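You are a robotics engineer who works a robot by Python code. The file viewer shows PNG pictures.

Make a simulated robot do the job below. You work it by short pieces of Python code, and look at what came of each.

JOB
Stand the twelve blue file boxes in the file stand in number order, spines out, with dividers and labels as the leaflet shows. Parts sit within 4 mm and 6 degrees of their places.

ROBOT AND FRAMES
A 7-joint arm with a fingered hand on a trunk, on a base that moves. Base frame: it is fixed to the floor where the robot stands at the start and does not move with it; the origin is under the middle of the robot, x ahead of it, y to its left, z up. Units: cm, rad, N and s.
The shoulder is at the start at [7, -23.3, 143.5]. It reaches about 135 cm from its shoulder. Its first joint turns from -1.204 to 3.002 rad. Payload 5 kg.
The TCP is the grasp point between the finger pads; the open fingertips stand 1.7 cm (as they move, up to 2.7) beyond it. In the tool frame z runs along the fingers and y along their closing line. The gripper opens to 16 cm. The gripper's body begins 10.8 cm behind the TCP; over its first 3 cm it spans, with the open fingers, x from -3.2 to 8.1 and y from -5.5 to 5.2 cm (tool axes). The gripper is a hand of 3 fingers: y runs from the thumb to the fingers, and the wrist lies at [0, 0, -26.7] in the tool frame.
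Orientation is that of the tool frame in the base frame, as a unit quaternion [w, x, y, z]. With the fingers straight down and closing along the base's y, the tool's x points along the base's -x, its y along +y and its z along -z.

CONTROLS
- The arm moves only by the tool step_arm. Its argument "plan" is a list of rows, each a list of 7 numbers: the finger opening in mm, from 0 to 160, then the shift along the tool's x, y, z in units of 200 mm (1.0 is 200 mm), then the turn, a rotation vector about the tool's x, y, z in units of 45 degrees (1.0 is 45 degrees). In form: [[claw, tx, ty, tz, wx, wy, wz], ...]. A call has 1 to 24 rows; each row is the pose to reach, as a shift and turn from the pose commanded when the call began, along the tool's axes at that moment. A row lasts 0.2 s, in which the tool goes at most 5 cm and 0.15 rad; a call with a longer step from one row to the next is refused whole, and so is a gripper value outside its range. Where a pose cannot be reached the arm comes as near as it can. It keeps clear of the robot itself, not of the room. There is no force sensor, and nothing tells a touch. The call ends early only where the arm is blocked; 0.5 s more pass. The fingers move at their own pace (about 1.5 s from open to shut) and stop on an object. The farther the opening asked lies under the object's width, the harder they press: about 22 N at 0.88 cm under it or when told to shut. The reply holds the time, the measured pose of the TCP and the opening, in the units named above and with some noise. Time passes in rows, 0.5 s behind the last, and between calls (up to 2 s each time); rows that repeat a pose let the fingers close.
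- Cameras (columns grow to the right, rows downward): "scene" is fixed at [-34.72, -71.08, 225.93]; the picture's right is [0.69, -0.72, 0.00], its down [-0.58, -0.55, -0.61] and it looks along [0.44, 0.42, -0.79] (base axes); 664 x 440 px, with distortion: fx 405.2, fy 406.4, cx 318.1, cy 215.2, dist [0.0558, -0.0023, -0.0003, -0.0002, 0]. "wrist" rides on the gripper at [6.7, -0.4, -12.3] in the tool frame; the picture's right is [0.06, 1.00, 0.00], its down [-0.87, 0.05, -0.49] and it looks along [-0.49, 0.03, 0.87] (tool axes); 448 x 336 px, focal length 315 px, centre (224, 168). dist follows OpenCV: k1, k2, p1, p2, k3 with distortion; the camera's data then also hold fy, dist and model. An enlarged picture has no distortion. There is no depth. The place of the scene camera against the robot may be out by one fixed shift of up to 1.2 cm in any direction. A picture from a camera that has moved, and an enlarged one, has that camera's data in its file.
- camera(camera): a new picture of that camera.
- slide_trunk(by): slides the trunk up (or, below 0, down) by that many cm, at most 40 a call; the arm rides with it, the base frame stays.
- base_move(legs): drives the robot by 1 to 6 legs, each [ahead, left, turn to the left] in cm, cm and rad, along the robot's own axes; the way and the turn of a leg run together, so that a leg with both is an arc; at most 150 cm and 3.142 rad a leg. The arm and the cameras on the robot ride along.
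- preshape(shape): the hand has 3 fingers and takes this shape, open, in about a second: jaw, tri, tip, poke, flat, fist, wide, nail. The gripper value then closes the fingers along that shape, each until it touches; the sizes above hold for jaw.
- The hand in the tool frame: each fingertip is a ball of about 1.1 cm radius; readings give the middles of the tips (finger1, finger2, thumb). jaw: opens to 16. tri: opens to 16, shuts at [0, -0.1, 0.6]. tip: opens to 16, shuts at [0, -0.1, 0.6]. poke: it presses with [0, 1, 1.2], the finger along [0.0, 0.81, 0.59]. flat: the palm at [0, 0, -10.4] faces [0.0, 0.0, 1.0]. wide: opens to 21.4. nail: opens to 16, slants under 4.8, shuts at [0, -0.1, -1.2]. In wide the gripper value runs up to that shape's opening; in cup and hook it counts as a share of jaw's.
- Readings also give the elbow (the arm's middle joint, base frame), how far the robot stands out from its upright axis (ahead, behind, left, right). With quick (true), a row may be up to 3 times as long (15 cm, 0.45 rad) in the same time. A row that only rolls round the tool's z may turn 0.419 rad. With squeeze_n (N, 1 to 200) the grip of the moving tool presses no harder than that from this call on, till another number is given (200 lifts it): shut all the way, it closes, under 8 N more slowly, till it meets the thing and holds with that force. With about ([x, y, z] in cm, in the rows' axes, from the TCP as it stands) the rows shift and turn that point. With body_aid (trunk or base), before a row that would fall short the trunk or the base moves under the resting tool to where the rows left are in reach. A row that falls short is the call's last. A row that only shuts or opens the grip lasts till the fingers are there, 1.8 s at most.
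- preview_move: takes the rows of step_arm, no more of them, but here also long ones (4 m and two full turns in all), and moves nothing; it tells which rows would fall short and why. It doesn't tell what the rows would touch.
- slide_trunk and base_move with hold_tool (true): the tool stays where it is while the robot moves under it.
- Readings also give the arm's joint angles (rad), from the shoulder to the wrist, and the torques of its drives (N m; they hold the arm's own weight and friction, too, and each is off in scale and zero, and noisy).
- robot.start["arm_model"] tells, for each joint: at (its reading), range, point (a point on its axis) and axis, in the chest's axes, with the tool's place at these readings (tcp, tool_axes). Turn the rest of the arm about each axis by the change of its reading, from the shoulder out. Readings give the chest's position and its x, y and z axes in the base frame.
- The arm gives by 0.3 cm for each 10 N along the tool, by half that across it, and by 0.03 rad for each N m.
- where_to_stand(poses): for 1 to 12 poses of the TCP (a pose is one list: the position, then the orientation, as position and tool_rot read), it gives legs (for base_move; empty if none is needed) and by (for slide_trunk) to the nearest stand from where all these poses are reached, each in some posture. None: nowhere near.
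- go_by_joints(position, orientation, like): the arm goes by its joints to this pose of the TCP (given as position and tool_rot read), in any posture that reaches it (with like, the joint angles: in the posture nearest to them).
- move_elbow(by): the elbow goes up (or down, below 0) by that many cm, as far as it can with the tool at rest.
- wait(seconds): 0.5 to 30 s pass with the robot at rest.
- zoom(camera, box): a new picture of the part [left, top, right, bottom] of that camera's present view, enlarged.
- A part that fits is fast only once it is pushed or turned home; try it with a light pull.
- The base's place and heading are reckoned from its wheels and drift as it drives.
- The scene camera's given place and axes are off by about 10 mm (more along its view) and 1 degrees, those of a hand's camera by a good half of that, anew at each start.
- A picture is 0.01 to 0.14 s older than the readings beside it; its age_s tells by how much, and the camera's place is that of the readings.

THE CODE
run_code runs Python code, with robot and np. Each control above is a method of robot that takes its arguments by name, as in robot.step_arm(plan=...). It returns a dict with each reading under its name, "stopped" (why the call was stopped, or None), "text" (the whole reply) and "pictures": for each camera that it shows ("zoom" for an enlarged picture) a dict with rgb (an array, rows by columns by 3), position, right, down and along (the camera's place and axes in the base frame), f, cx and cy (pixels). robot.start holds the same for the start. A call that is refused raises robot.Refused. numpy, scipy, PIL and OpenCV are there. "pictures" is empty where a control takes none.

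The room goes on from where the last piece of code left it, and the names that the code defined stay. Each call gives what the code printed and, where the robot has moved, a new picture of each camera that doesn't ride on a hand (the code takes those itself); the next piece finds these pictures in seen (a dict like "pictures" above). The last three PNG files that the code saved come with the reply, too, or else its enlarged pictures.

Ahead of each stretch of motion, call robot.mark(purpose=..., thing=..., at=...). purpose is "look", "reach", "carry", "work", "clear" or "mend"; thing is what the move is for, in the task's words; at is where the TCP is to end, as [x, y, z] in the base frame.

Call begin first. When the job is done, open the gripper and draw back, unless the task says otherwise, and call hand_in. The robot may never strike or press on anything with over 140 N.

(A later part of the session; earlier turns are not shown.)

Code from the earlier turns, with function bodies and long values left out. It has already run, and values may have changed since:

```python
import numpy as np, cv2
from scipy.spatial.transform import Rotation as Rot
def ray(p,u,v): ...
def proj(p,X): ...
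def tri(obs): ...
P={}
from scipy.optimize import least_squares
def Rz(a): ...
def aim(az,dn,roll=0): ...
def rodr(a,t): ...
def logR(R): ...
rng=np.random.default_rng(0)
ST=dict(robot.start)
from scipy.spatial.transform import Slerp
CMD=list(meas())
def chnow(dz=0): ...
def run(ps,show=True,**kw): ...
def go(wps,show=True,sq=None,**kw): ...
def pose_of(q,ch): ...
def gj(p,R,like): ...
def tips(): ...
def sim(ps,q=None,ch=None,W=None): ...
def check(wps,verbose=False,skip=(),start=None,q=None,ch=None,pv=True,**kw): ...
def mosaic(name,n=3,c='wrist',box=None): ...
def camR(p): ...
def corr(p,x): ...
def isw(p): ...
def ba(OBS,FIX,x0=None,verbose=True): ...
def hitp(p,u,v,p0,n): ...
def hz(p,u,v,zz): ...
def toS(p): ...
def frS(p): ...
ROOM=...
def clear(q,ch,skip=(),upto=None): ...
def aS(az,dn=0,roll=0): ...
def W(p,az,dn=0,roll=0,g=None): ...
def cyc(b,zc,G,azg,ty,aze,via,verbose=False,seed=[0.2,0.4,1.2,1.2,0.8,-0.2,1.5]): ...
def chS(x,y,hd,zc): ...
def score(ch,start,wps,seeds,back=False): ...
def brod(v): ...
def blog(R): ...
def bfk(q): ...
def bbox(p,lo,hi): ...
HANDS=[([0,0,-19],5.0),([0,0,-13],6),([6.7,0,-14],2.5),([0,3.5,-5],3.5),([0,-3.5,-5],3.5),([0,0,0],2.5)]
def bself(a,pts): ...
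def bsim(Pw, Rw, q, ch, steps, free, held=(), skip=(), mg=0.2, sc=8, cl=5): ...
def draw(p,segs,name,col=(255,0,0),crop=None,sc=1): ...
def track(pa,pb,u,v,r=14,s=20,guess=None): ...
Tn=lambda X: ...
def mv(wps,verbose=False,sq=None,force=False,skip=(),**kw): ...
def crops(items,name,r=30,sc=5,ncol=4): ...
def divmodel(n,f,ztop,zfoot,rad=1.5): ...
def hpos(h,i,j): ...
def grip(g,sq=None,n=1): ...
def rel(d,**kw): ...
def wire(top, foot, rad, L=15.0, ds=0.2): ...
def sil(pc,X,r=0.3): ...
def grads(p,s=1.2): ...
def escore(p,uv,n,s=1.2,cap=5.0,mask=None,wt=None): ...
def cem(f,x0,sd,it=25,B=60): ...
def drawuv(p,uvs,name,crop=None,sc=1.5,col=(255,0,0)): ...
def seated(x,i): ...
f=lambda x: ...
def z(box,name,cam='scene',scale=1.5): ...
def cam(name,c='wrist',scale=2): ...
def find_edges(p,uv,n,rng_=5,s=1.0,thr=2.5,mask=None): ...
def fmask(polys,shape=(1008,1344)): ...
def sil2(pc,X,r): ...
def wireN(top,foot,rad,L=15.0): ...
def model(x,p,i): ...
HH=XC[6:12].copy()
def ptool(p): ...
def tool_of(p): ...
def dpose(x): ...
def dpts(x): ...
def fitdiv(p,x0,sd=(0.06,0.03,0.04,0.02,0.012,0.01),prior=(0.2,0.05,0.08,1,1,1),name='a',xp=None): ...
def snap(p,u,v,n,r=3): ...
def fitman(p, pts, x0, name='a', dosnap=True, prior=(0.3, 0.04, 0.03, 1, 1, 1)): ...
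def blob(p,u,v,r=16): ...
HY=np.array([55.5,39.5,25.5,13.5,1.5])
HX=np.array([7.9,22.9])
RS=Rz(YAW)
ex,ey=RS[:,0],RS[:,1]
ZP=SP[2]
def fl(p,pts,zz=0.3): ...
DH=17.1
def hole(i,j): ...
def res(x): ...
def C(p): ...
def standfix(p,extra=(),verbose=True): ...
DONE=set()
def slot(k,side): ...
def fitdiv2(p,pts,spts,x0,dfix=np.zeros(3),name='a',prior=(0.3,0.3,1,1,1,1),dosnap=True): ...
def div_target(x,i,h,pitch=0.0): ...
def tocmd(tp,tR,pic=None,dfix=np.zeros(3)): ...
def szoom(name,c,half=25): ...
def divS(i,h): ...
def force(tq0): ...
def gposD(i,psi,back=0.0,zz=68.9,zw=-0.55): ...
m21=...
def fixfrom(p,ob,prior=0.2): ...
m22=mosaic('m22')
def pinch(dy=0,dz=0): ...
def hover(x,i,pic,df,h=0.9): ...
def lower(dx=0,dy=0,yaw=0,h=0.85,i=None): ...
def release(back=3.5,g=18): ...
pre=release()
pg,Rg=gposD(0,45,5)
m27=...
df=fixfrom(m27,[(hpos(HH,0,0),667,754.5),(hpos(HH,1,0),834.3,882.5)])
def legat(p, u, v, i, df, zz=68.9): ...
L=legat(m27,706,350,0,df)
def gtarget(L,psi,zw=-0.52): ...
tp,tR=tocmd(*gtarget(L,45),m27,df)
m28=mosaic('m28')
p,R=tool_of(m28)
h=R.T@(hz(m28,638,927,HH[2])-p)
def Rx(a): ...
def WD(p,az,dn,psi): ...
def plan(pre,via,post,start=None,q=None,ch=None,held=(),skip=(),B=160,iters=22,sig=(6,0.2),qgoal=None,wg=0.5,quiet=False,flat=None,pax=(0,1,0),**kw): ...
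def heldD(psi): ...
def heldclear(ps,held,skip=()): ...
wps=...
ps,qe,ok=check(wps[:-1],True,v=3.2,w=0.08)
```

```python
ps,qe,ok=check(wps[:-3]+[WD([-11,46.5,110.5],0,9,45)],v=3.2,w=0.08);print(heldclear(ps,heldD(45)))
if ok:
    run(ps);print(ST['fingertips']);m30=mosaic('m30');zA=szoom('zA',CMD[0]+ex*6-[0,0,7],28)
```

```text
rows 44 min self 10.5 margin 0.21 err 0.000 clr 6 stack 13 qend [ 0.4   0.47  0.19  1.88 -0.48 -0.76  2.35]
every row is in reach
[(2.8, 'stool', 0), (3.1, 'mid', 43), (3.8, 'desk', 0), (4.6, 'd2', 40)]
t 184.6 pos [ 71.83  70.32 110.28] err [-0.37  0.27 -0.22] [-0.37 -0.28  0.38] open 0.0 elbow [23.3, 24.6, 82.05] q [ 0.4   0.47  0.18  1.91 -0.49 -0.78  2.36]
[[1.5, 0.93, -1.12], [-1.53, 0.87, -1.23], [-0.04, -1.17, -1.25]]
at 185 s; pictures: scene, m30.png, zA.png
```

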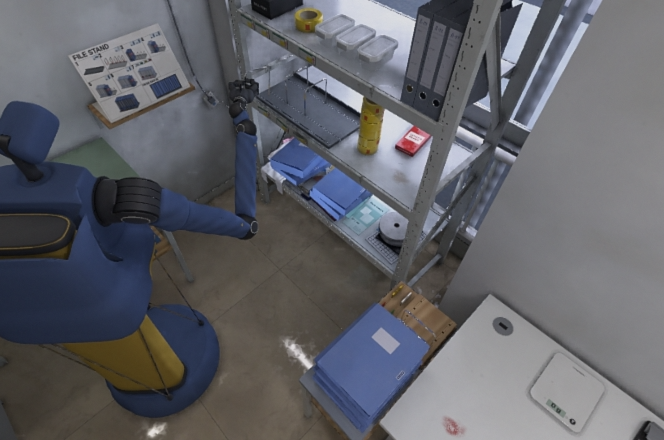

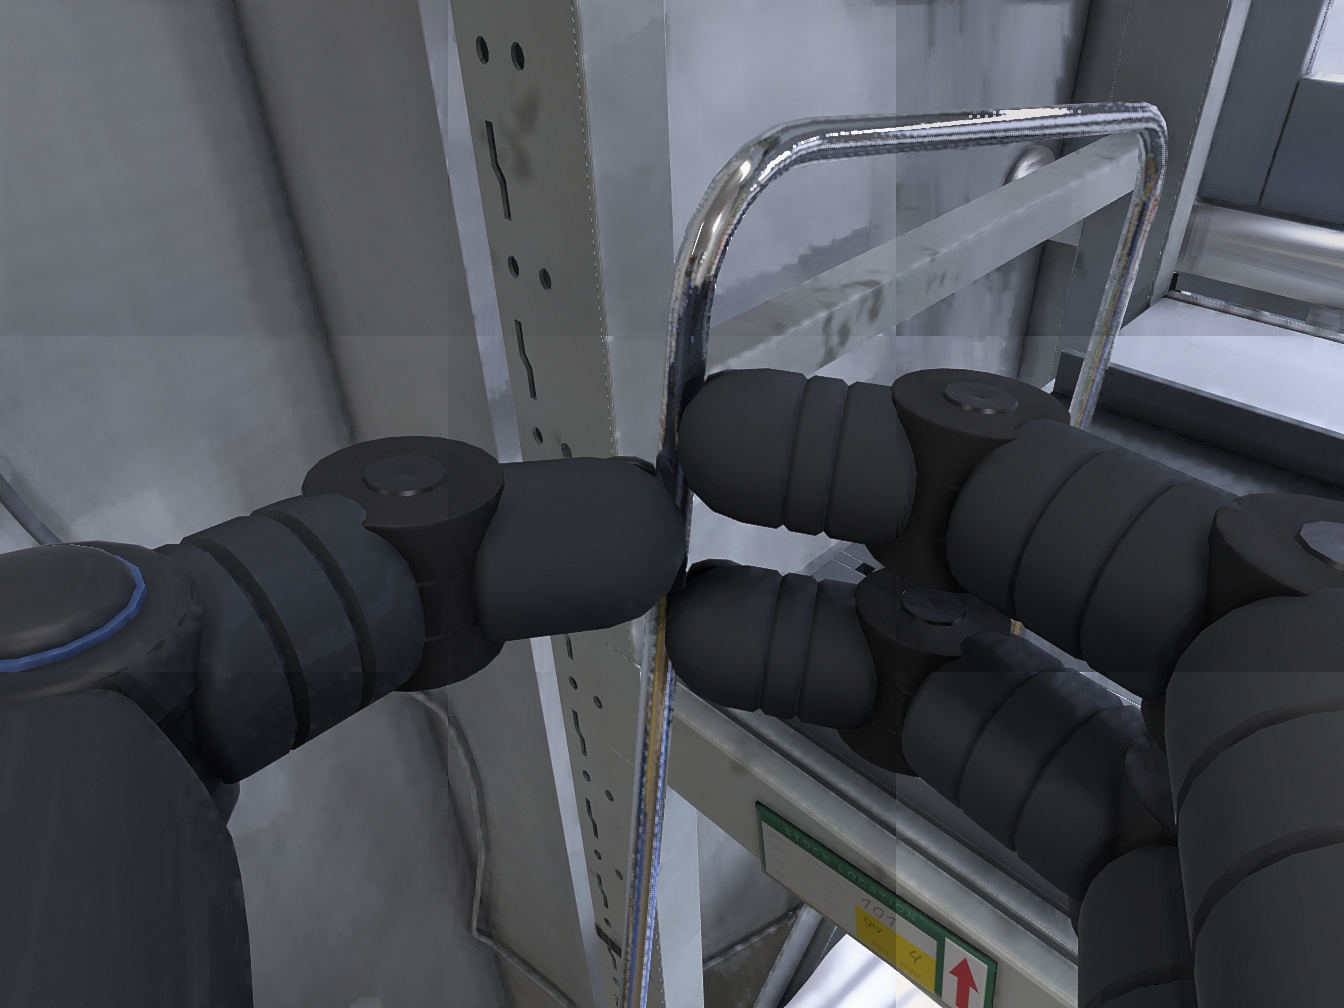

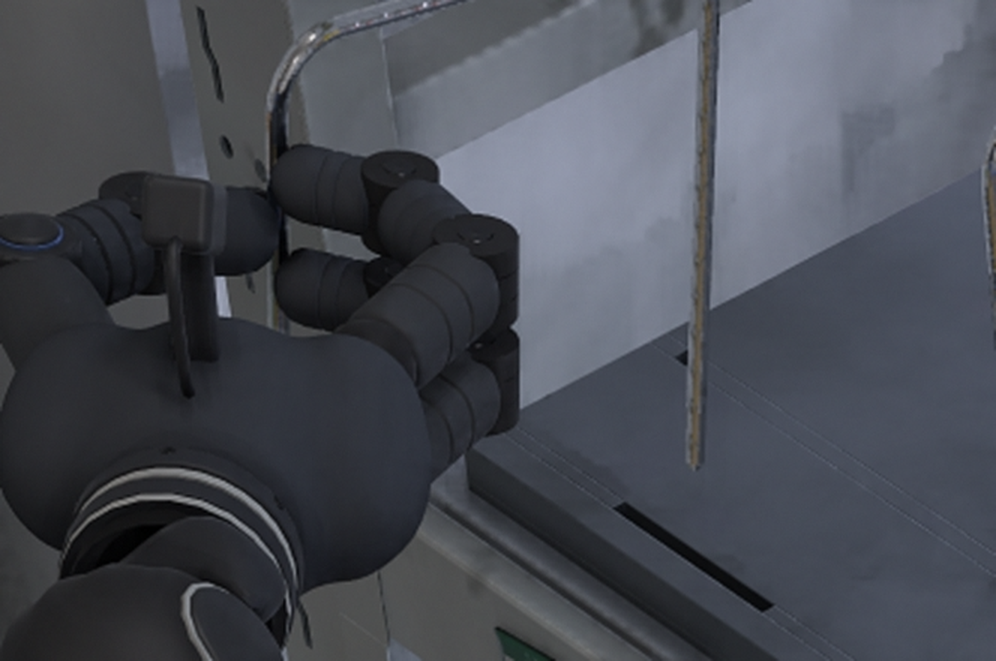

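```python
MN=fmask([[(0,535),(150,535),(250,505),(295,485),(300,455),(380,428),(500,450),(640,448),(695,500),(695,580),(610,640),(505,655),(480,695),(380,700),(240,790),(256,1008),(0,1008)],[(672,430),(700,370),(760,358),(1030,360),(1080,415),(1344,485),(1344,1008),(1065,1008),(1060,900),(900,785),(700,705),(655,640),(680,555),(700,510)]])
def fitauto(p,x0,spts=(),dfix=np.zeros(3),prior=(0.1,0.08,0.3,1,1,1),name='a',rgs=(12,7,4,3),xp=None):
    pc=ptool(p);pT,RT=tool_of(p);pT=pT+dfix;x=np.array(x0,float);xp=x.copy() if xp is None else np.array(xp,float)
    for rg in rgs:
        uv,n=sil(pc,dpts(x),0.29);e,ok=find_edges(p,uv,n,rg,mask=MN,thr=2.0)
        def res(x):
            d=((sil(pc,dpts(x),0.29)[0]-e)*n).sum(1)[ok];r=[];t,R=dpose(x)
            for ps_,k,u,v in spts:
                w=4800/ps_['f'];loc={'n':0,'f':15}[k[0]];a=proj(C(ps_),pT+RT@(t+R@[x[2]-DH,0,loc]))[0];b=proj(C(ps_),pT+RT@(t+R@[x[2]-2.2,0,loc]))[0]
                ee=(b-a)/np.linalg.norm(b-a);r.append(w*(ee[0]*(v-a[1])-ee[1]*(u-a[0])))
                if k[1]=='t':r.append(0.6*w*(ee@([u,v]-a)))
            return np.r_[r,(x-xp)/prior,0.3*np.sign(d)*np.sqrt(2*(np.sqrt(1+d*d)-1))]
        o=least_squares(res,x);x=o.x
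    t,R=dpose(x);F=[t+R@[x[2]-DH,0,l] for l in(0,15)];ns=sum(1+(k[1]=='t') for _,k,_,_ in spts)
    print('y %.2f z %.2f top %.2f'%tuple(x[:3]),'yaw/sag/lean',np.degrees(x[3:]),'scene res',o.fun[:ns].round(1),'n',ok.sum())
    print('  feet in S',toS(pT+RT@F[0]),toS(pT+RT@F[1]),'leg dir',RS.T@RT@R[:,0]*57.3)
    uv=sil(pc,dpts(x),0.29)[0];lo=max(0,int(uv[:,0].min())-60);hi=min(1344,int(uv[:,0].max())+60)
    if name:drawuv(p,uv[::2],name,crop=(lo,20,hi,1008),sc=1.2)
    return x
x30=fitauto(m30,[-0.15,-0.3,4.9,np.radians(-44.5),0.012,0.012],[(zA,'ft',695,466),(zA,'fl',707,100)])
print(proj(C(m30),[hole(0,0),frS([27.5,56.95,ZP+2.5])]))
e1=[toS(hitp(m30,u,v,frS([-2,0,0]),ex)) for u,v in[(578,10),(613,440),(640,670)]];print(e1)
```

```text
y -0.16 z -0.12 top 4.92 yaw/sag/lean [-46.01   1.1    0.01] scene res [0.  0.8 2.2] n 200
  feet in S [-13.71  46.36  98.54] [ 1.08 46.14 96.04] leg dir [ 9.55  1.23 56.49]
[[ 861.65  569.44]
 [1058.29  351.26]]
[array([ -2.  ,  59.62, 114.72]), array([ -2.  ,  59.66, 101.51]), array([-2.  , 59.16, 90.67])]
at 185 s; pictures: a.png
```

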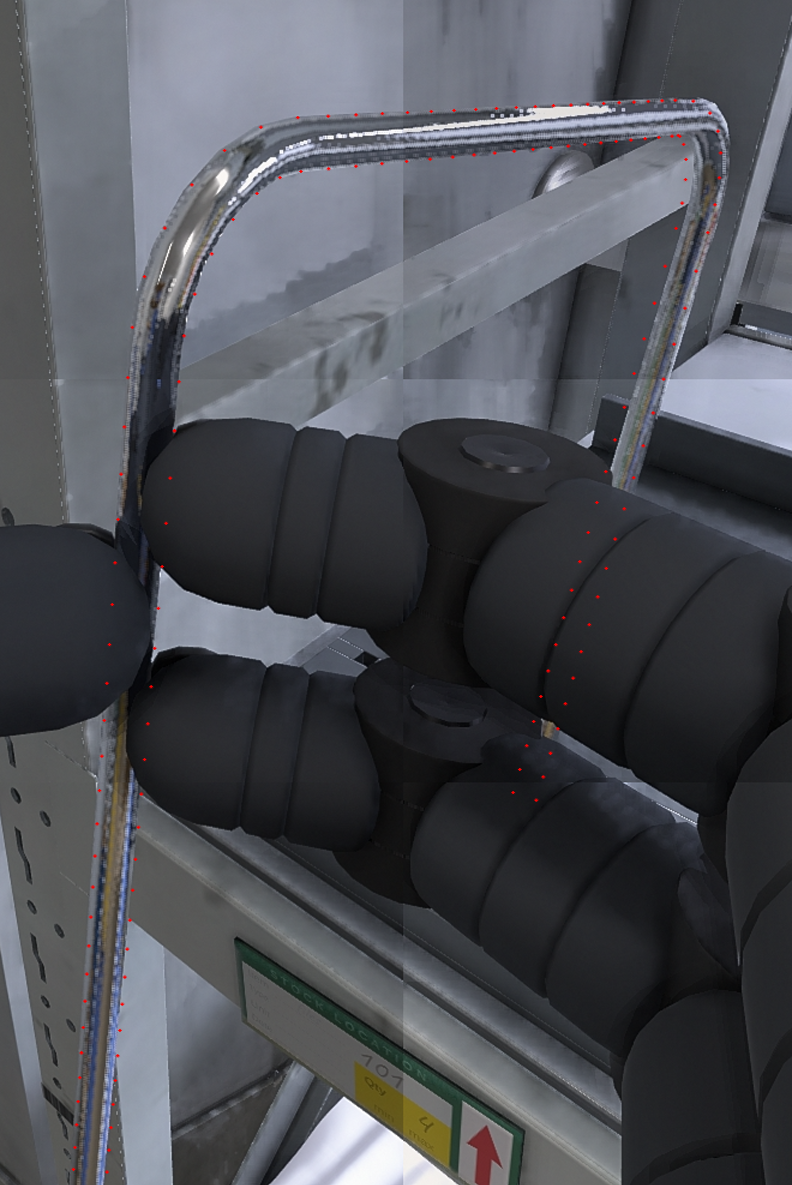

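```python
df=fixfrom(m30,[(hole(0,0),866,570)])
x30=fitauto(m30,[-0.15,-0.25,4.9,np.radians(-47),0.012,0.005],[],df,rgs=(6,4,3))
x30b=fitauto(m30,x30,[(zA,'ft',695,466),(zA,'fl',707,100)],df,rgs=(4,3),name=None)
```

```text
fix [-0.09  0.15  0.  ] [-0.2 -0. ]
y -0.17 z -0.22 top 4.95 yaw/sag/lean [-47.01   0.97   0.07] scene res [] n 199
  feet in S [-13.87  46.48  98.58] [ 0.92 46.   96.1 ] leg dir [ 9.49  1.1  56.5 ]
y -0.16 z -0.09 top 4.93 yaw/sag/lean [-47.18   0.81   0.04] scene res [-0.4  0.8  1.8] n 205
  feet in S [-13.75  46.58  98.54] [ 1.04 46.06 96.1 ] leg dir [ 9.36  1.01 56.52]
at 185 s; pictures: a.png
```

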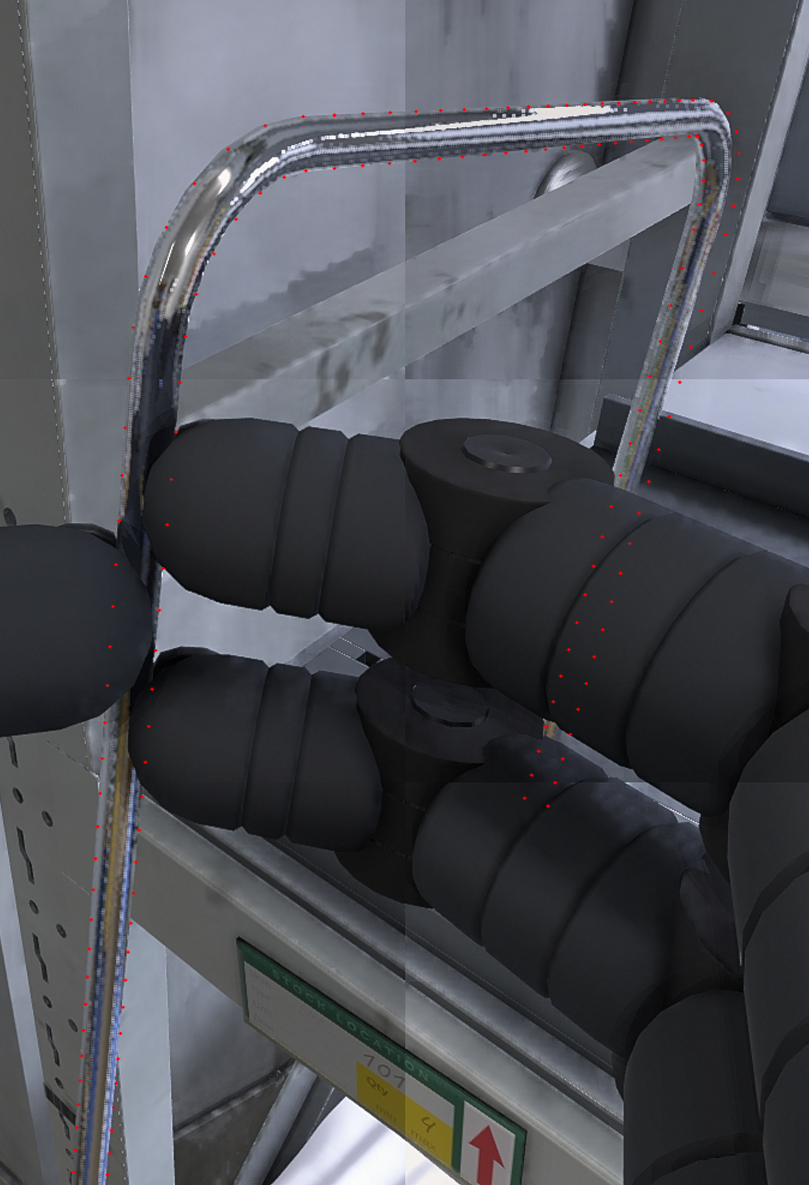

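```python
x30=np.array([-0.16,-0.17,4.94,np.radians(-46.5),np.radians(0.92),0.001])
tp,tR=tocmd(*div_target(x30,0,1.0,0.4),m30,df*0.7)
wps=[(CMD[0]+(tp-CMD[0])*[0.65,0.65,0.5],Slerp([0,1],Rot.from_matrix([CMD[1],tR]))(0.6).as_matrix()),(tp,tR)]
ps,qe,ok=check(wps,v=1.8,w=0.04,blend=3);print(heldclear(ps,heldD(46.5)),heldclear(ps,[([0,-5.9,-5],1.5),([0,-4,-2],1.3),([0,-3.5,-12],2.5),([0,5.9,-5],1.5)]))
if ok:run(ps);m31=mosaic('m31');zB=szoom('zB',frS([15,HY[0],96]),25)
```

```text
rows 15 min self 13.6 margin 0.63 err 0.000 clr 6 d2 14 qend [ 0.67  0.47  0.05  1.24 -0.31 -0.28  2.02]
every row is in reach
[(-0.1, 'mid', 14), (5.8, 'postL', 10), (6.8, 'd2', 1), (18.4, 'upper', 0)] [(2.2, 'postL', 14), (4.6, 'd2', 10), (10.0, 'mid', 14), (17.4, 'd3', 7)]
t 187.9 pos [ 92.28  77.58 105.17] err [-0.38  0.44  0.05] [-0.34 -0.17  0.46] open 0.0 elbow [30.8, 33.0, 89.15] q [ 0.66  0.46  0.05  1.27 -0.31 -0.3   2.01]
at 188 s; pictures: scene, m31.png, zB.png
```

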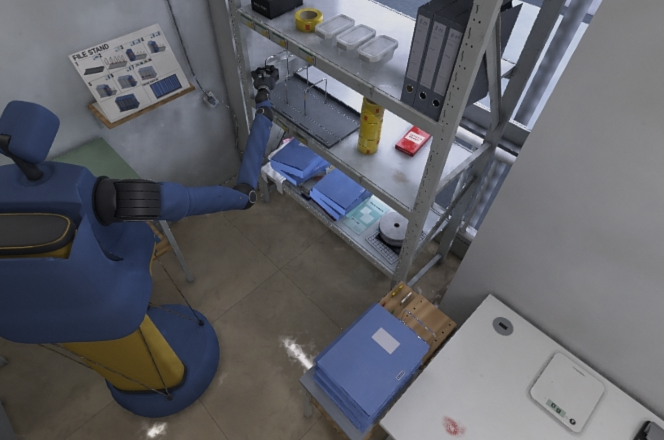

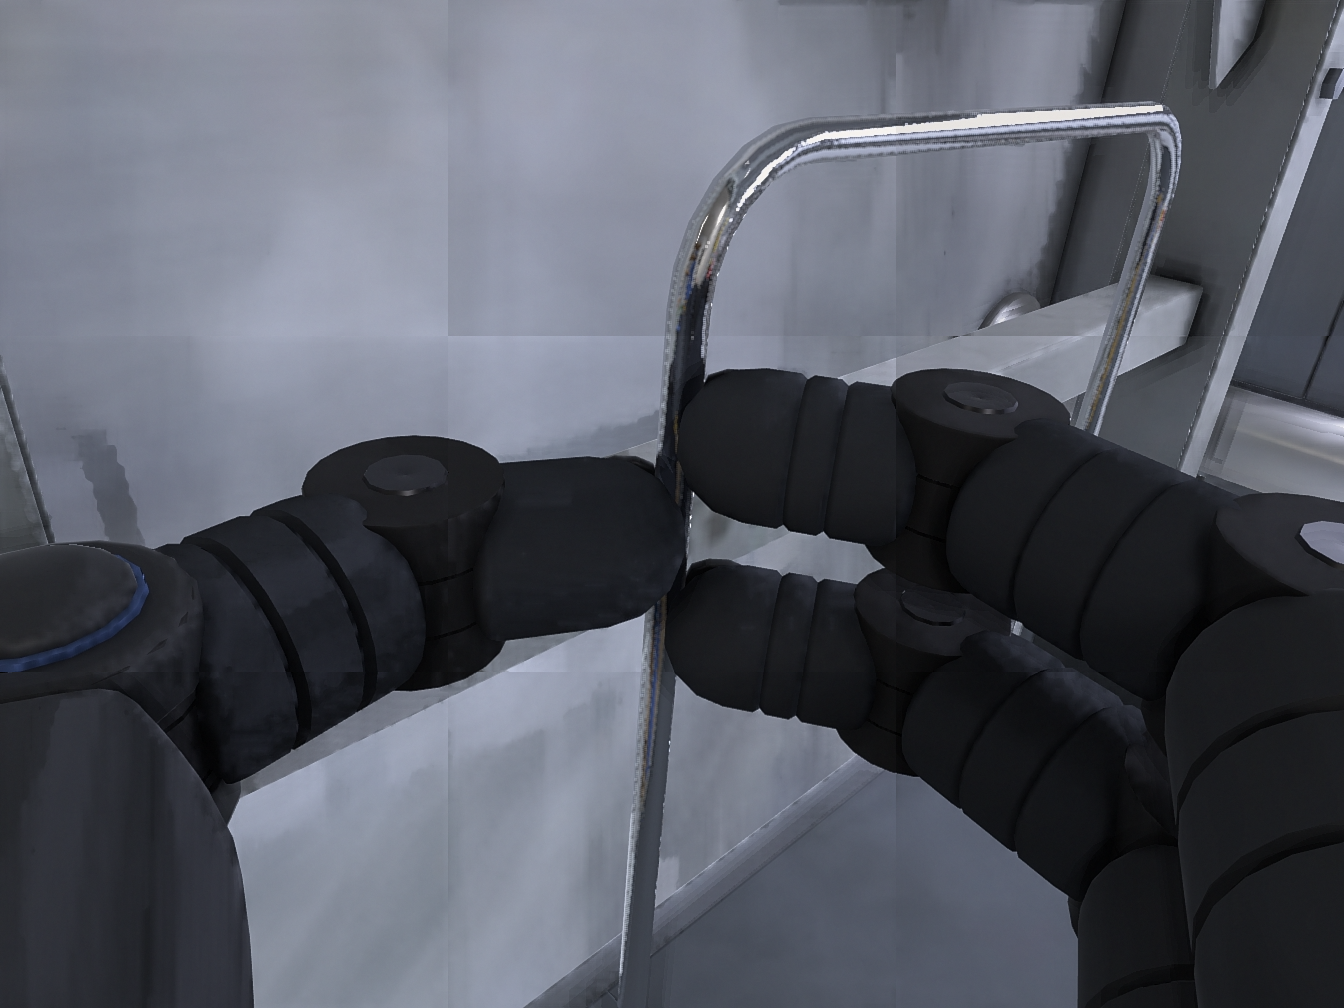

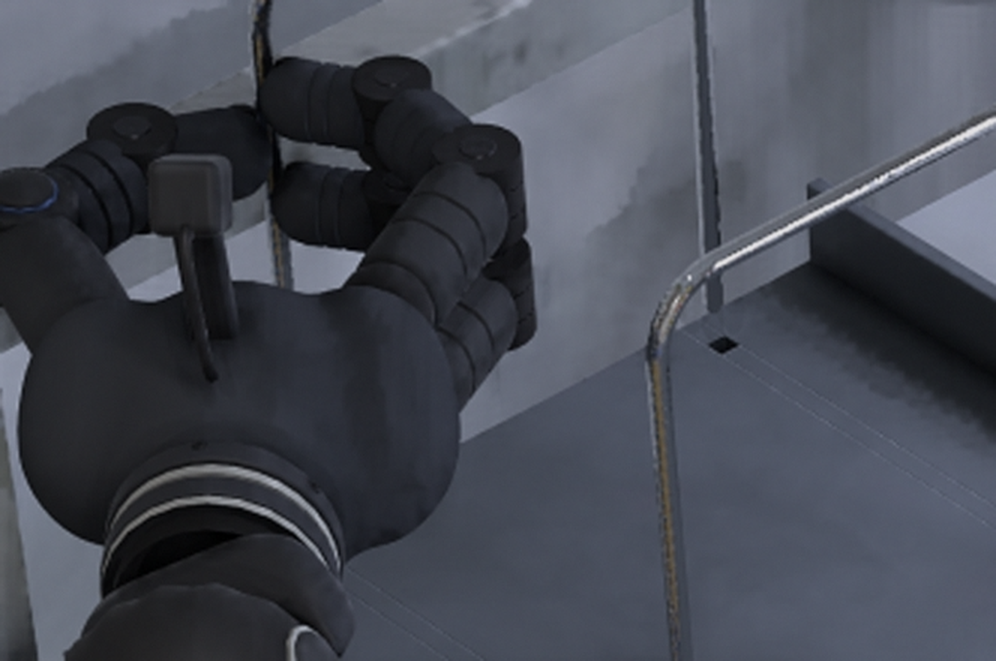

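```python
wb=z([170,270,260,336],'wb','wrist',2.2)
im=wb['rgb'].astype(float);lo,hi=np.percentile(im,[1,90]);wb2=dict(wb);wb2['rgb']=np.clip((im-lo)/(hi-lo)*255,0,255).astype(np.uint8)
draw(wb2,[[frS([4,56.95,ZP]),frS([16,56.95,ZP])],[frS([7.57,57,ZP]),frS([7.57,54,ZP])],[frS([8.23,57,ZP]),frS([8.23,54,ZP])]],'a')
crops([(m31,1135,230),(m31,1158,230),(m31,1087,400),(m31,1110,400),(m31,667,330),(m31,709,330),(m31,900,114),(m31,900,155),(m31,1100,104),(m31,1100,135),(m31,625,940),(m31,653,930)],'b',r=20,sc=6)
zf=szoom('zf',hole(0,1)+[0,0,1],10)
```

```text
at 188 s; pictures: a.png, b.png, zf.png
```

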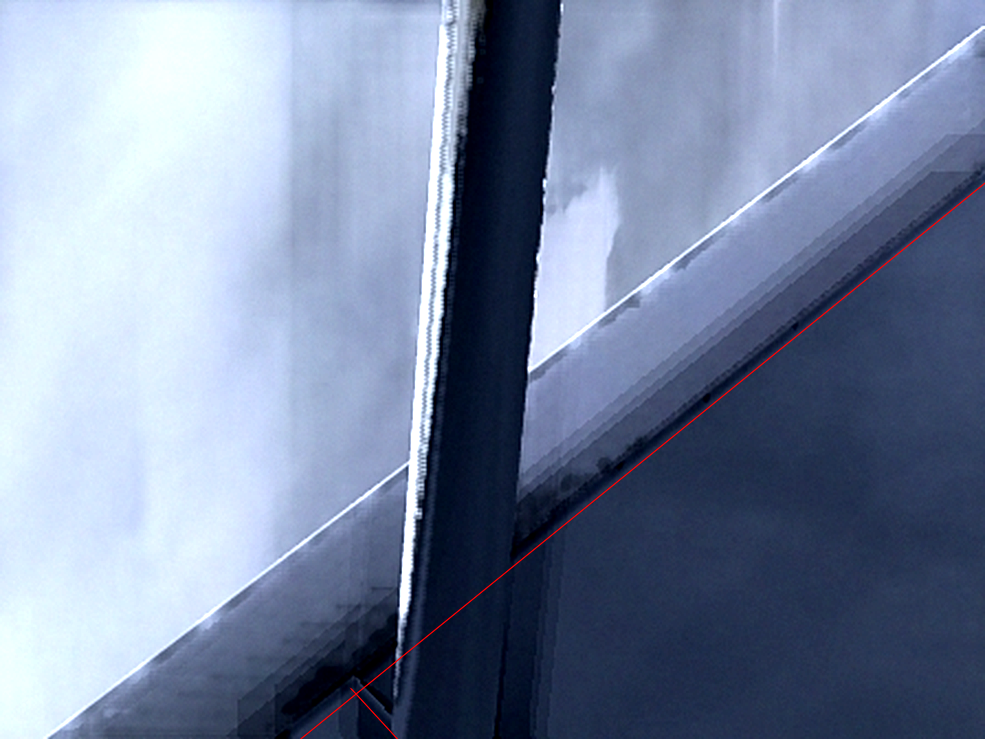

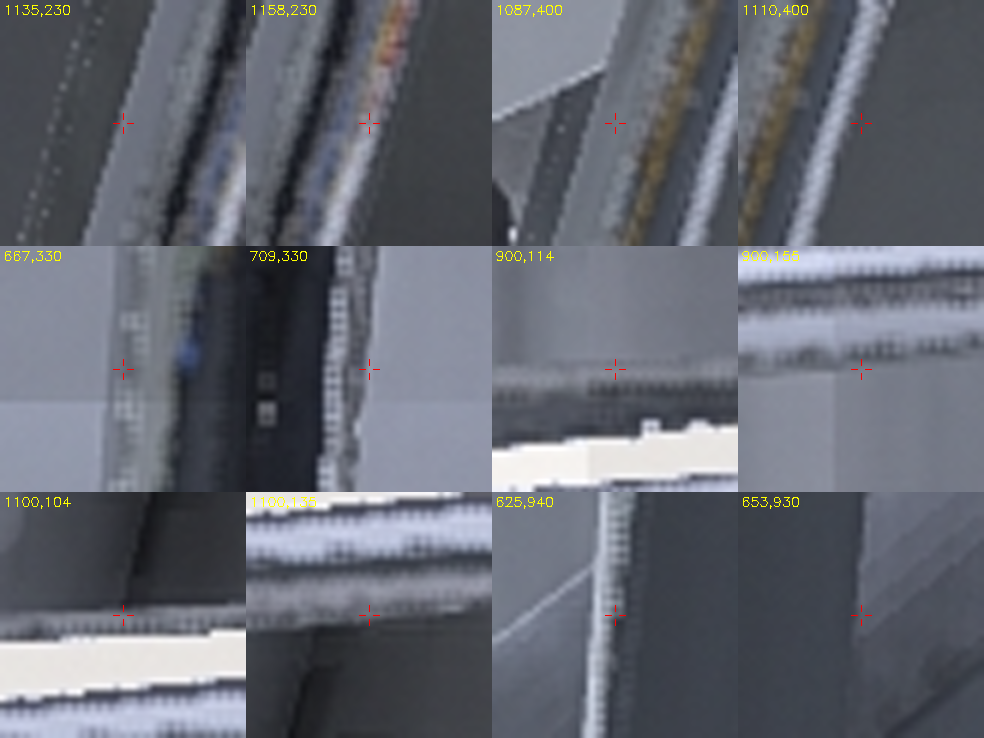

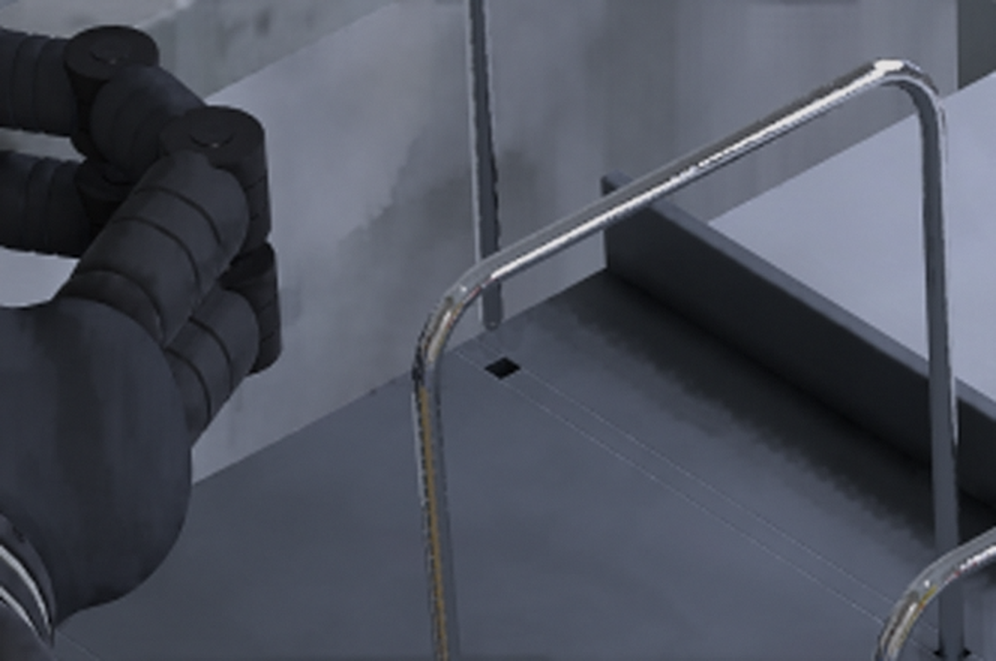

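```python
def fit3(p,pts,spts,x0,dfix=np.zeros(3),prior=(0.1,0.06,0.3,1,1,1),ws=0.7):
    pc=ptool(p);pT,RT=tool_of(p);pT=pT+dfix
    def res(x):
        t,R=dpose(x);r=[]
        for k,u,v in pts:
            o,d=ray(pc,u,v)
            if k[0]=='t':a=t+R@[x[2],0,7.5];n=np.cross(R[:,2],d);n/=np.linalg.norm(n);n*=np.sign(n[0]);sg=1 if k[1]=='U' else -1
            else:a=t+R@[0,0,15*(k[0]=='f')];n=np.cross(R[:,0],d);n/=np.linalg.norm(n);n*=np.sign(n[1]);sg={'R':1,'L':-1,'C':0}[k[1]]
            r.append(((o-a)@n-0.29*sg)*pc['f']/np.linalg.norm(a-o))
        for ps_,k,u,v in spts:
            w=ws*4800/ps_['f'];loc={'n':0,'f':15}[k[0]];a=proj(C(ps_),pT+RT@(t+R@[x[2]-DH,0,loc]))[0];b=proj(C(ps_),pT+RT@(t+R@[x[2]-2.2,0,loc]))[0]
            ee=(b-a)/np.linalg.norm(b-a);r.append(w*(ee[0]*(v-a[1])-ee[1]*(u-a[0])))
            if k[1]=='t':r.append(0.6*w*(ee@([u,v]-a)))
        return np.r_[r,(x-np.array(x0))/prior]
    o=least_squares(res,x0);x=o.x;t,R=dpose(x);F=[toS(pT+RT@(t+R@[x[2]-DH,0,l])) for l in(0,15)]
    print('y %.2f z %.2f top %.2f'%tuple(x[:3]),'yaw/sag/lean',np.degrees(x[3:]),'res',o.fun[:-6].round(1))
    print('  feet in S',F[0],F[1],'leg dir',RS.T@RT@R[:,0]*57.3);return x,F
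df=fixfrom(wb,[(frS([8.23,57,ZP]),357,679)],0.05)
pts=[('fL',1134.3,230),('fR',1159,230),('fL',1082.5,400),('fR',1107.8,400),('nL',664.5,330),('nR',708.2,330),('tU',900,112.7),('tD',900,154),('tU',1100,102.7),('tD',1100,136),('nL',621,940),('nR',652.3,930)]
xa,F=fit3(m31,pts,[],x30,df)
xb,F=fit3(m31,pts,[(zf,'ft',491.5,325.5),(zf,'fl',479,50),(zB,'nl',283,270)],x30,df)
print(blob(zf,502,368,24)[:2]-proj(C(zf),hole(0,1))[0])
```

```text
fix [-0.06 -0.   -0.03] [-0.1  0.1]
y -0.19 z -0.18 top 4.95 yaw/sag/lean [-47.36   0.67   0.16] res [ 0.7 -1.7  0.6  0.4 -0.1  0.2 -0.2 -0.1  0.8 -0.4 -0.8  0.6]
  feet in S [ 7.89 55.9  92.99] [22.89 55.71 92.88] leg dir [ 0.43 -0.49 57.3 ]
y -0.18 z -0.16 top 4.94 yaw/sag/lean [-47.39   0.57   0.16] res [ 0.7 -1.7  0.7  0.5 -0.3  0.1 -0.1  0.   0.6 -0.6 -0.9  0.5 -0.5  0.7  0.1  2.6]
  feet in S [ 7.92 55.93 92.98] [22.92 55.73 92.89] leg dir [ 0.36 -0.57 57.3 ]
[1.8  1.62]
at 188 s; pictures: none, as the robot has not moved
```

```python
def nudge(F,i,dz):
    d=frS([HX[0],HY[i],0])-frS([F[0][0]*0.5+(F[1][0]-15)*0.5,F[0][1],0]);yaw=-np.arctan2(F[1][1]-F[0][1],15)
    print('nudge',RS.T@d,np.degrees(yaw));return go([(CMD[0]+d+[0,0,dz],Rz(yaw)@CMD[1])],v=0.4)
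nudge([np.array([7.9,55.91,0]),np.array([22.9,55.72,0])],0,-0.6)
m32=mosaic('m32');zf=szoom('zf',hole(0,1)+[0,0,1],10);wb=z([170,270,260,336],'wb','wrist',2.2)
im=wb['rgb'].astype(float);lo,hi=np.percentile(im,[1,90]);wb2=dict(wb);wb2['rgb']=np.clip((im-lo)/(hi-lo)*255,0,255).astype(np.uint8)
draw(wb2,[[frS([4,57,ZP]),frS([16,57,ZP])],[frS([7.57,57,ZP]),frS([7.57,54,ZP])],[frS([8.23,57,ZP]),frS([8.23,54,ZP])]],'a')
print(track(m31,m32,1165,130,20,25),track(m31,m32,1098,400,14,25),track(m31,m32,690,300,20,25))
```

```text
nudge [-0.   -0.41  0.  ] 0.7257077302349344
t 189.1 pos [ 92.32  77.11 104.73] err [-0.31  0.38  0.21] [ 0.2  -0.23  0.27] open 0.0 elbow [30.63, 32.17, 88.98] q [ 0.65  0.46  0.06  1.27 -0.32 -0.28  2.01]
(np.float64(1168.699922144413), np.float64(130.4162758588791), np.float32(0.9137016)) (np.float64(1107.8575081825256), np.float64(379.73487588763237), np.float32(0.90296733)) (np.float64(689.7911389917135), np.float64(299.6021085381508), np.float32(0.95857674))
at 189 s; pictures: scene, zf.png, wb.png, a.png
```

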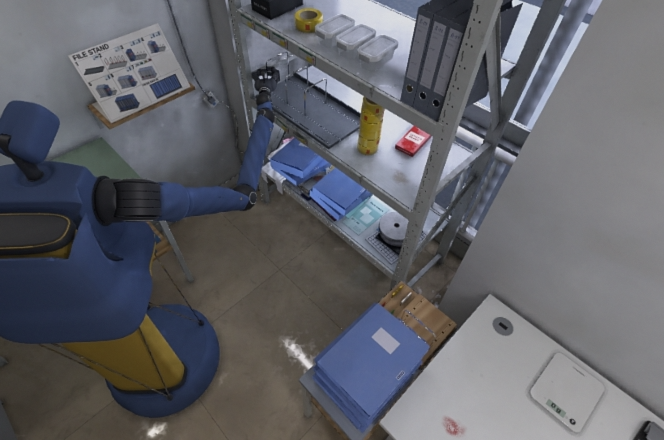

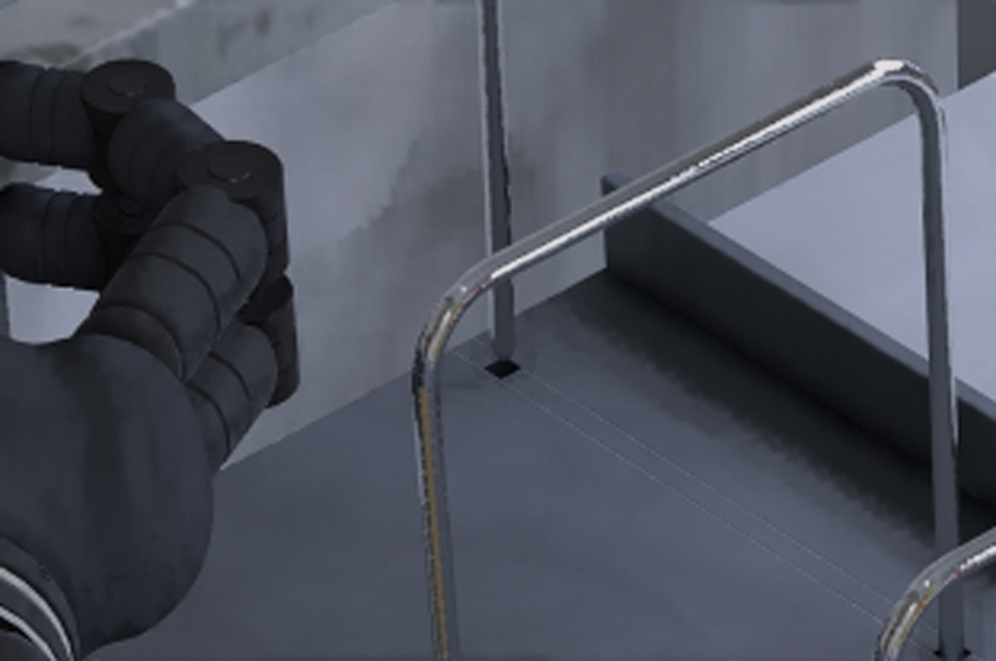

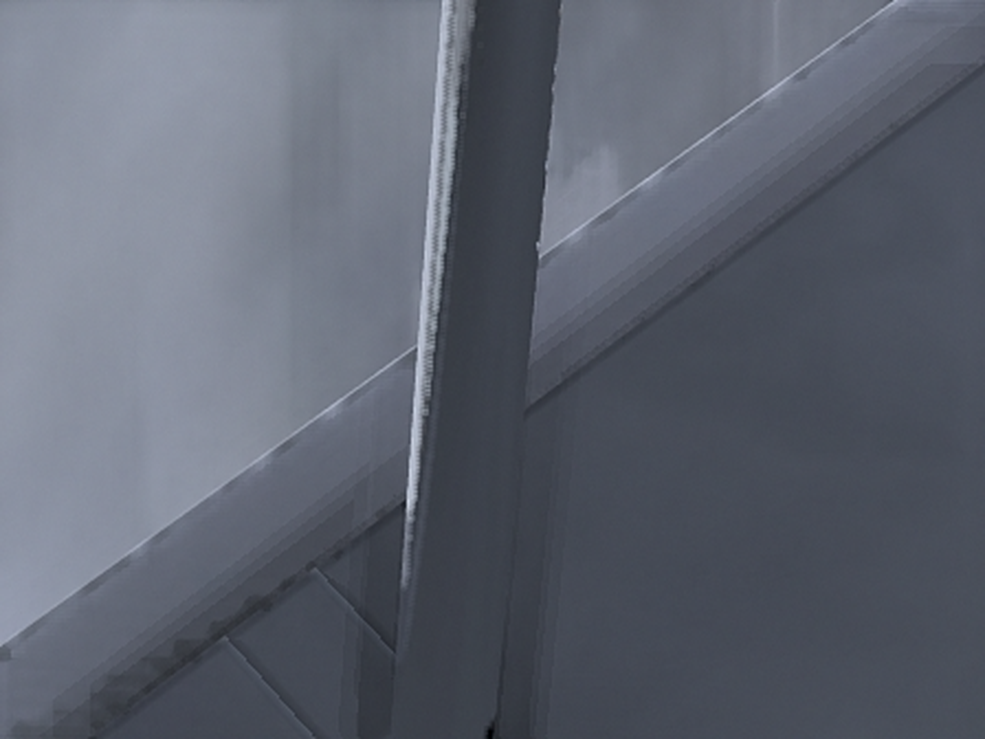

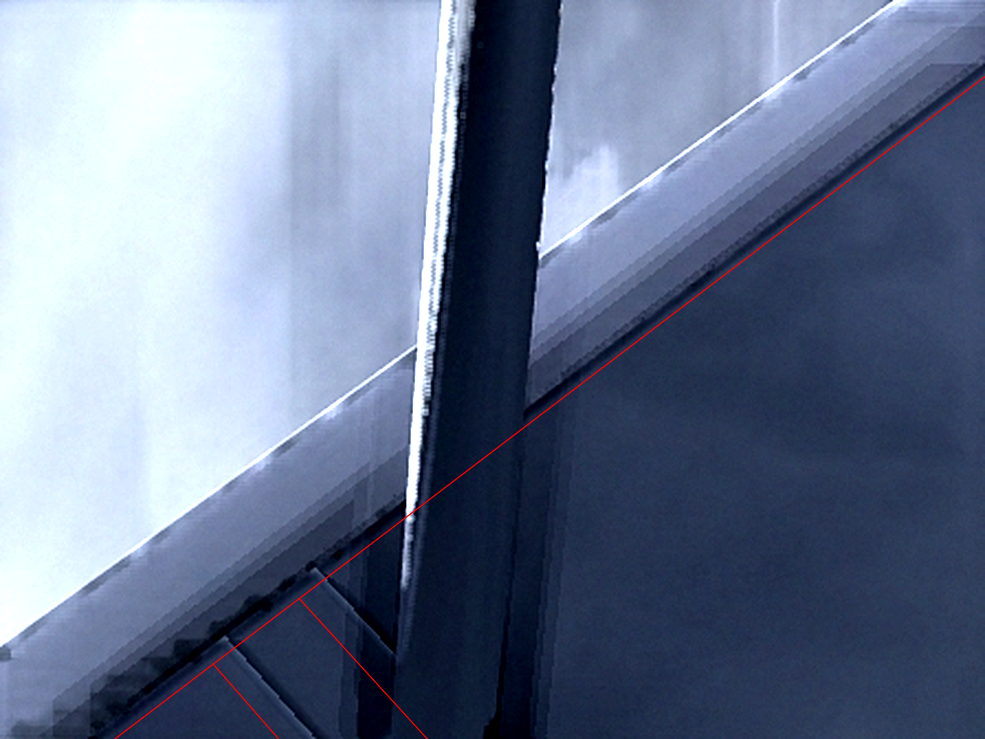

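```python
df=fixfrom(wb,[(frS([8.23,57,ZP]),313,567),(frS([7.57,57,ZP]),225,638)],0.15)
pts2=[(k,u+(3.7 if k[0]=='f' else 0),v) for k,u,v in pts]
xb,F=fit3(m32,pts2,[(zf,'ft',504.5,358),(zf,'fl',490,50)],xb,df)
print(tool_of(wb)[0]-tool_of(m32)[0],np.degrees(logR(tool_of(wb)[1]@tool_of(m32)[1].T)))
```

```text
fix [-0.05  0.06 -0.29] [-0.8  2.9  0.8 -2.7]
y -0.19 z -0.18 top 4.95 yaw/sag/lean [-47.69   0.58   0.15] res [ 0.6 -1.8  0.8  0.6 -0.   0.3 -0.3 -0.1  0.7 -0.3 -0.8  0.6 -0.4  0.3 -0. ]
  feet in S [ 8.03 55.58 92.18] [23.03 55.46 92.13] leg dir [ 0.22 -0.82 57.29]
[ 0.  0. -0.] [-0.  0.  0.]
at 189 s; pictures: none, as the robot has not moved
```

```python
p1=CMD[0]-ex*0.05;tq0=np.array(ST['joint torques'])
go([(p1-[0,0,0.2],CMD[1]),(p1-[0,0,2.0],CMD[1])],v=0.35,blend=0.2);print('F',force(tq0))
p=szoom('zC',frS([15,HY[0],100]),32);draw(p,[divS(0,15.6)],'zC');cam('a',scale=2)
```

```text
t 191.0 pos [ 92.17  77.25 102.68] err [-0.41  0.52  0.16] [ 0.02 -0.21  0.24] open 0.0 elbow [30.3, 32.25, 88.81] q [ 0.64  0.46  0.05  1.25 -0.3  -0.25  2.01]
F [-2.64 -2.51 -0.48]
at 191 s; pictures: scene, zC.png, a.png
```

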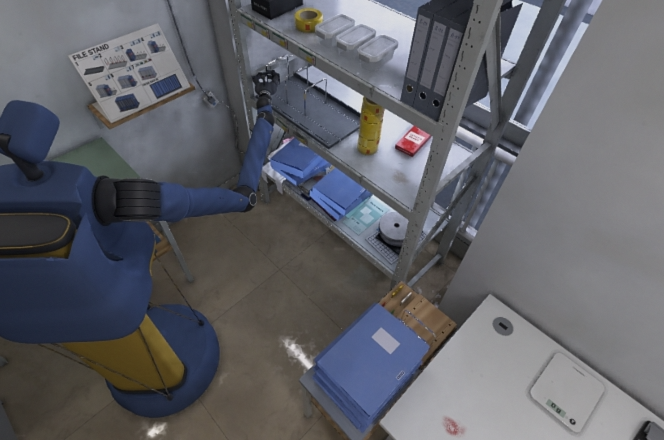

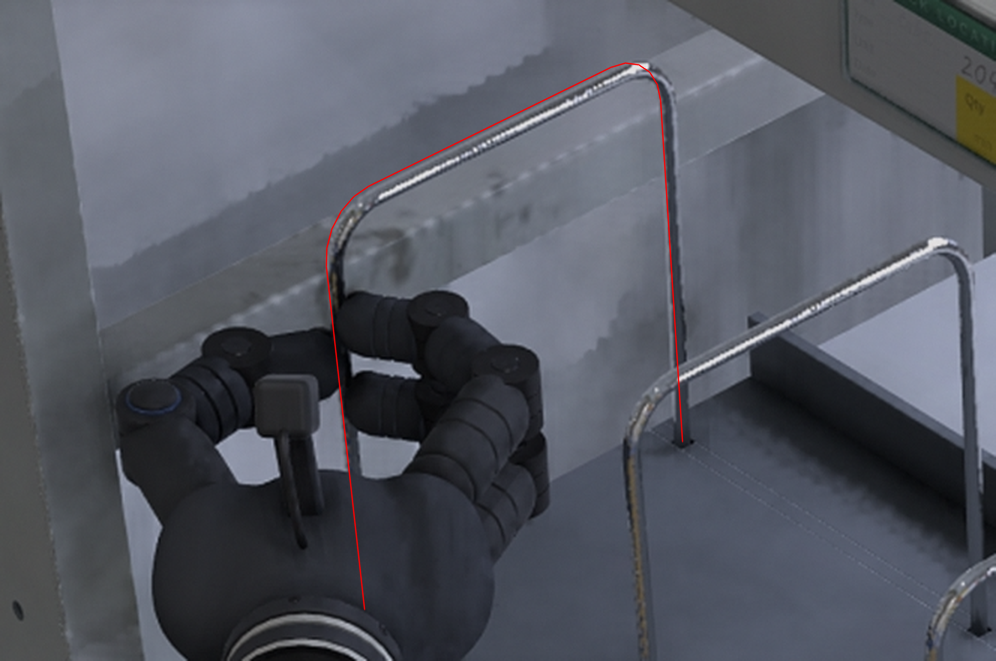

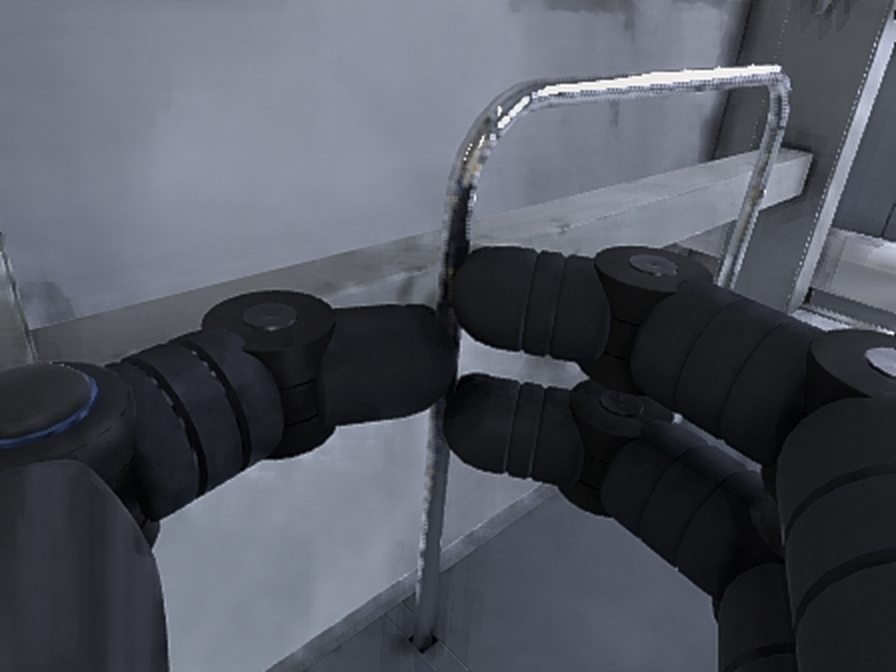

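```python
ss=P['s_stack']
print([toS(hz(ss,u,v,84)).round(1).tolist() for u,v in [(254,318),(537,38),(773,240),(493,553)]],toS(hz(ss,523,38,80.5)),toS(hz(ss,737,303,70)))
print(tri([(C(m21),1083,297),(C(m22),1155,339)]),tri([(C(m21),1107,209),(C(m22),1187,237)]),tri([(C(m21),1163,98),(C(m22),1264,108)]))
for a in [tri([(C(m21),1083,297),(C(m22),1155,339)]),tri([(C(m21),1107,209),(C(m22),1187,237),(C(m24),1133,374)]),tri([(C(m21),1163,98),(C(m22),1264,108),(C(m24),1199,266)])]:print(toS(a[0]),a[1])
print(toS(hpos(HH,3,0)),toS(hpos(HH,4,0)))
DONE.add(0);ROOM['d1']=([7.4,55,92],[23.4,56,108])
pre=release(5)
psi=-15;pg,Rg=gposD(3,psi,5)
wps,qe,c=plan(pre,[W([-10,30,104],25,3),W([-10,-10,98],-20,0),W([-18,-48,80],-75,0)],[(pg+[0,0,2]-Rg[:,2]*5,Rg,16),(pg,Rg,16),gposD(3,psi)],cl=4)
robot.mark(purpose='reach',thing='divider',at=list(map(float,gposD(3,psi)[0])))
ps,qe,ok=check(wps[:-1],blend=4);NAILS=[([0,sy*6.6,-5],1.6) for sy in(-1,1)]+[([0,sy*4.6,-2],1.4) for sy in(-1,1)]+[([0,0,-13],5.8),([6.7,0,-14],2)]
print(heldclear(ps,NAILS))
```

```text
[[-73.8, -69.5, 84.0], [-41.4, -69.1, 84.0], [-41.2, -92.6, 84.0], [-73.0, -92.5, 84.0]] [-40.68 -67.42  80.5 ] [-41.12 -92.58  70.  ]
(array([ 29.02, -67.76,  65.97]), [0.06, 0.06]) (array([ 28.73, -68.31,  69.26]), [0.03, 0.03]) (array([ 28.79, -66.68,  73.37]), [0.0, 0.0])
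Traceback (most recent call last):
  File "code96", line 5, in <module>
    for a in [tri([(C(m21),1083,297),(C(m22),1155,339)]),tri([(C(m21),1107,209),(C(m22),1187,237),(C(m24),1133,374)]),tri([(C(m21),1163,98),(C(m22),1264,108),(C(m24),1199,266)])]:print(toS(a[0]),a[1])
                                                                                                     ^^^
NameError: name 'm24' is not defined
at 191 s; pictures: none, as the robot has not moved
```

```python
DONE.add(0);ROOM['d1']=([7.4,55,92],[23.4,56,108]);ROOM['stack']=([-76,-94,0],[-40.6,-67,84.5])
pre=release(5)
psi=-15;pg,Rg=gposD(3,psi,5)
wps,qe,c=plan(pre,[W([-10,30,104],25,3),W([-10,-10,98],-20,0),W([-18,-48,80],-75,0)],[(pg+[0,0,2]-Rg[:,2]*5,Rg,16),(pg,Rg,16),gposD(3,psi)],cl=4)
robot.mark(purpose='reach',thing='divider',at=list(map(float,gposD(3,psi)[0])))
ps,qe,ok=check(wps[:-1],blend=4);NAILS=[([0,sy*6.6,-5],1.6) for sy in(-1,1)]+[([0,sy*4.6,-2],1.4) for sy in(-1,1)]+[([0,0,-13],5.8),([6.7,0,-14],2)]
hc=heldclear(ps,NAILS);print(hc)
if ok and hc[0][0]>0.4:run(ps);m33=mosaic('m33');p=szoom('zC',frS([15,42,100]),42);draw(p,[divS(i,15.6) for i in DONE],'zC')
```

```text
cost 2.8 margin 0.18 self 7.7 clr 3.8 err 0.0 qend [0.27 0.68 1.52 0.58 1.21 0.33 1.75]
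  via [-9. 21. 99.] az 20 dn -23 y_z -0.02
  via [ -8. -13.  91.] az -20 dn -27 y_z -0.06
  via [-18. -48.  80.] az -77 dn -18 y_z -0.11
rows 37 min self 7.6 margin 0.21 err 0.000 clr 5 mid 14 qend [0.33 0.62 1.47 0.67 1.24 0.34 1.71]
every row is in reach
[(0.6, 'd2', 2), (2.5, 'postL', 0), (2.7, 'd1', 0), (3.8, 'mid', 2)]
t 200.7 pos [ 43.62 -45.8   69.19] err [ 0.19 -0.07  0.29] [-0.29 -0.3   0.24] open 1.66 elbow [22.93, 12.83, 84.18] q [0.33 0.59 1.47 0.76 1.23 0.33 1.67]
at 201 s; pictures: scene, m33.png, zC.png
```

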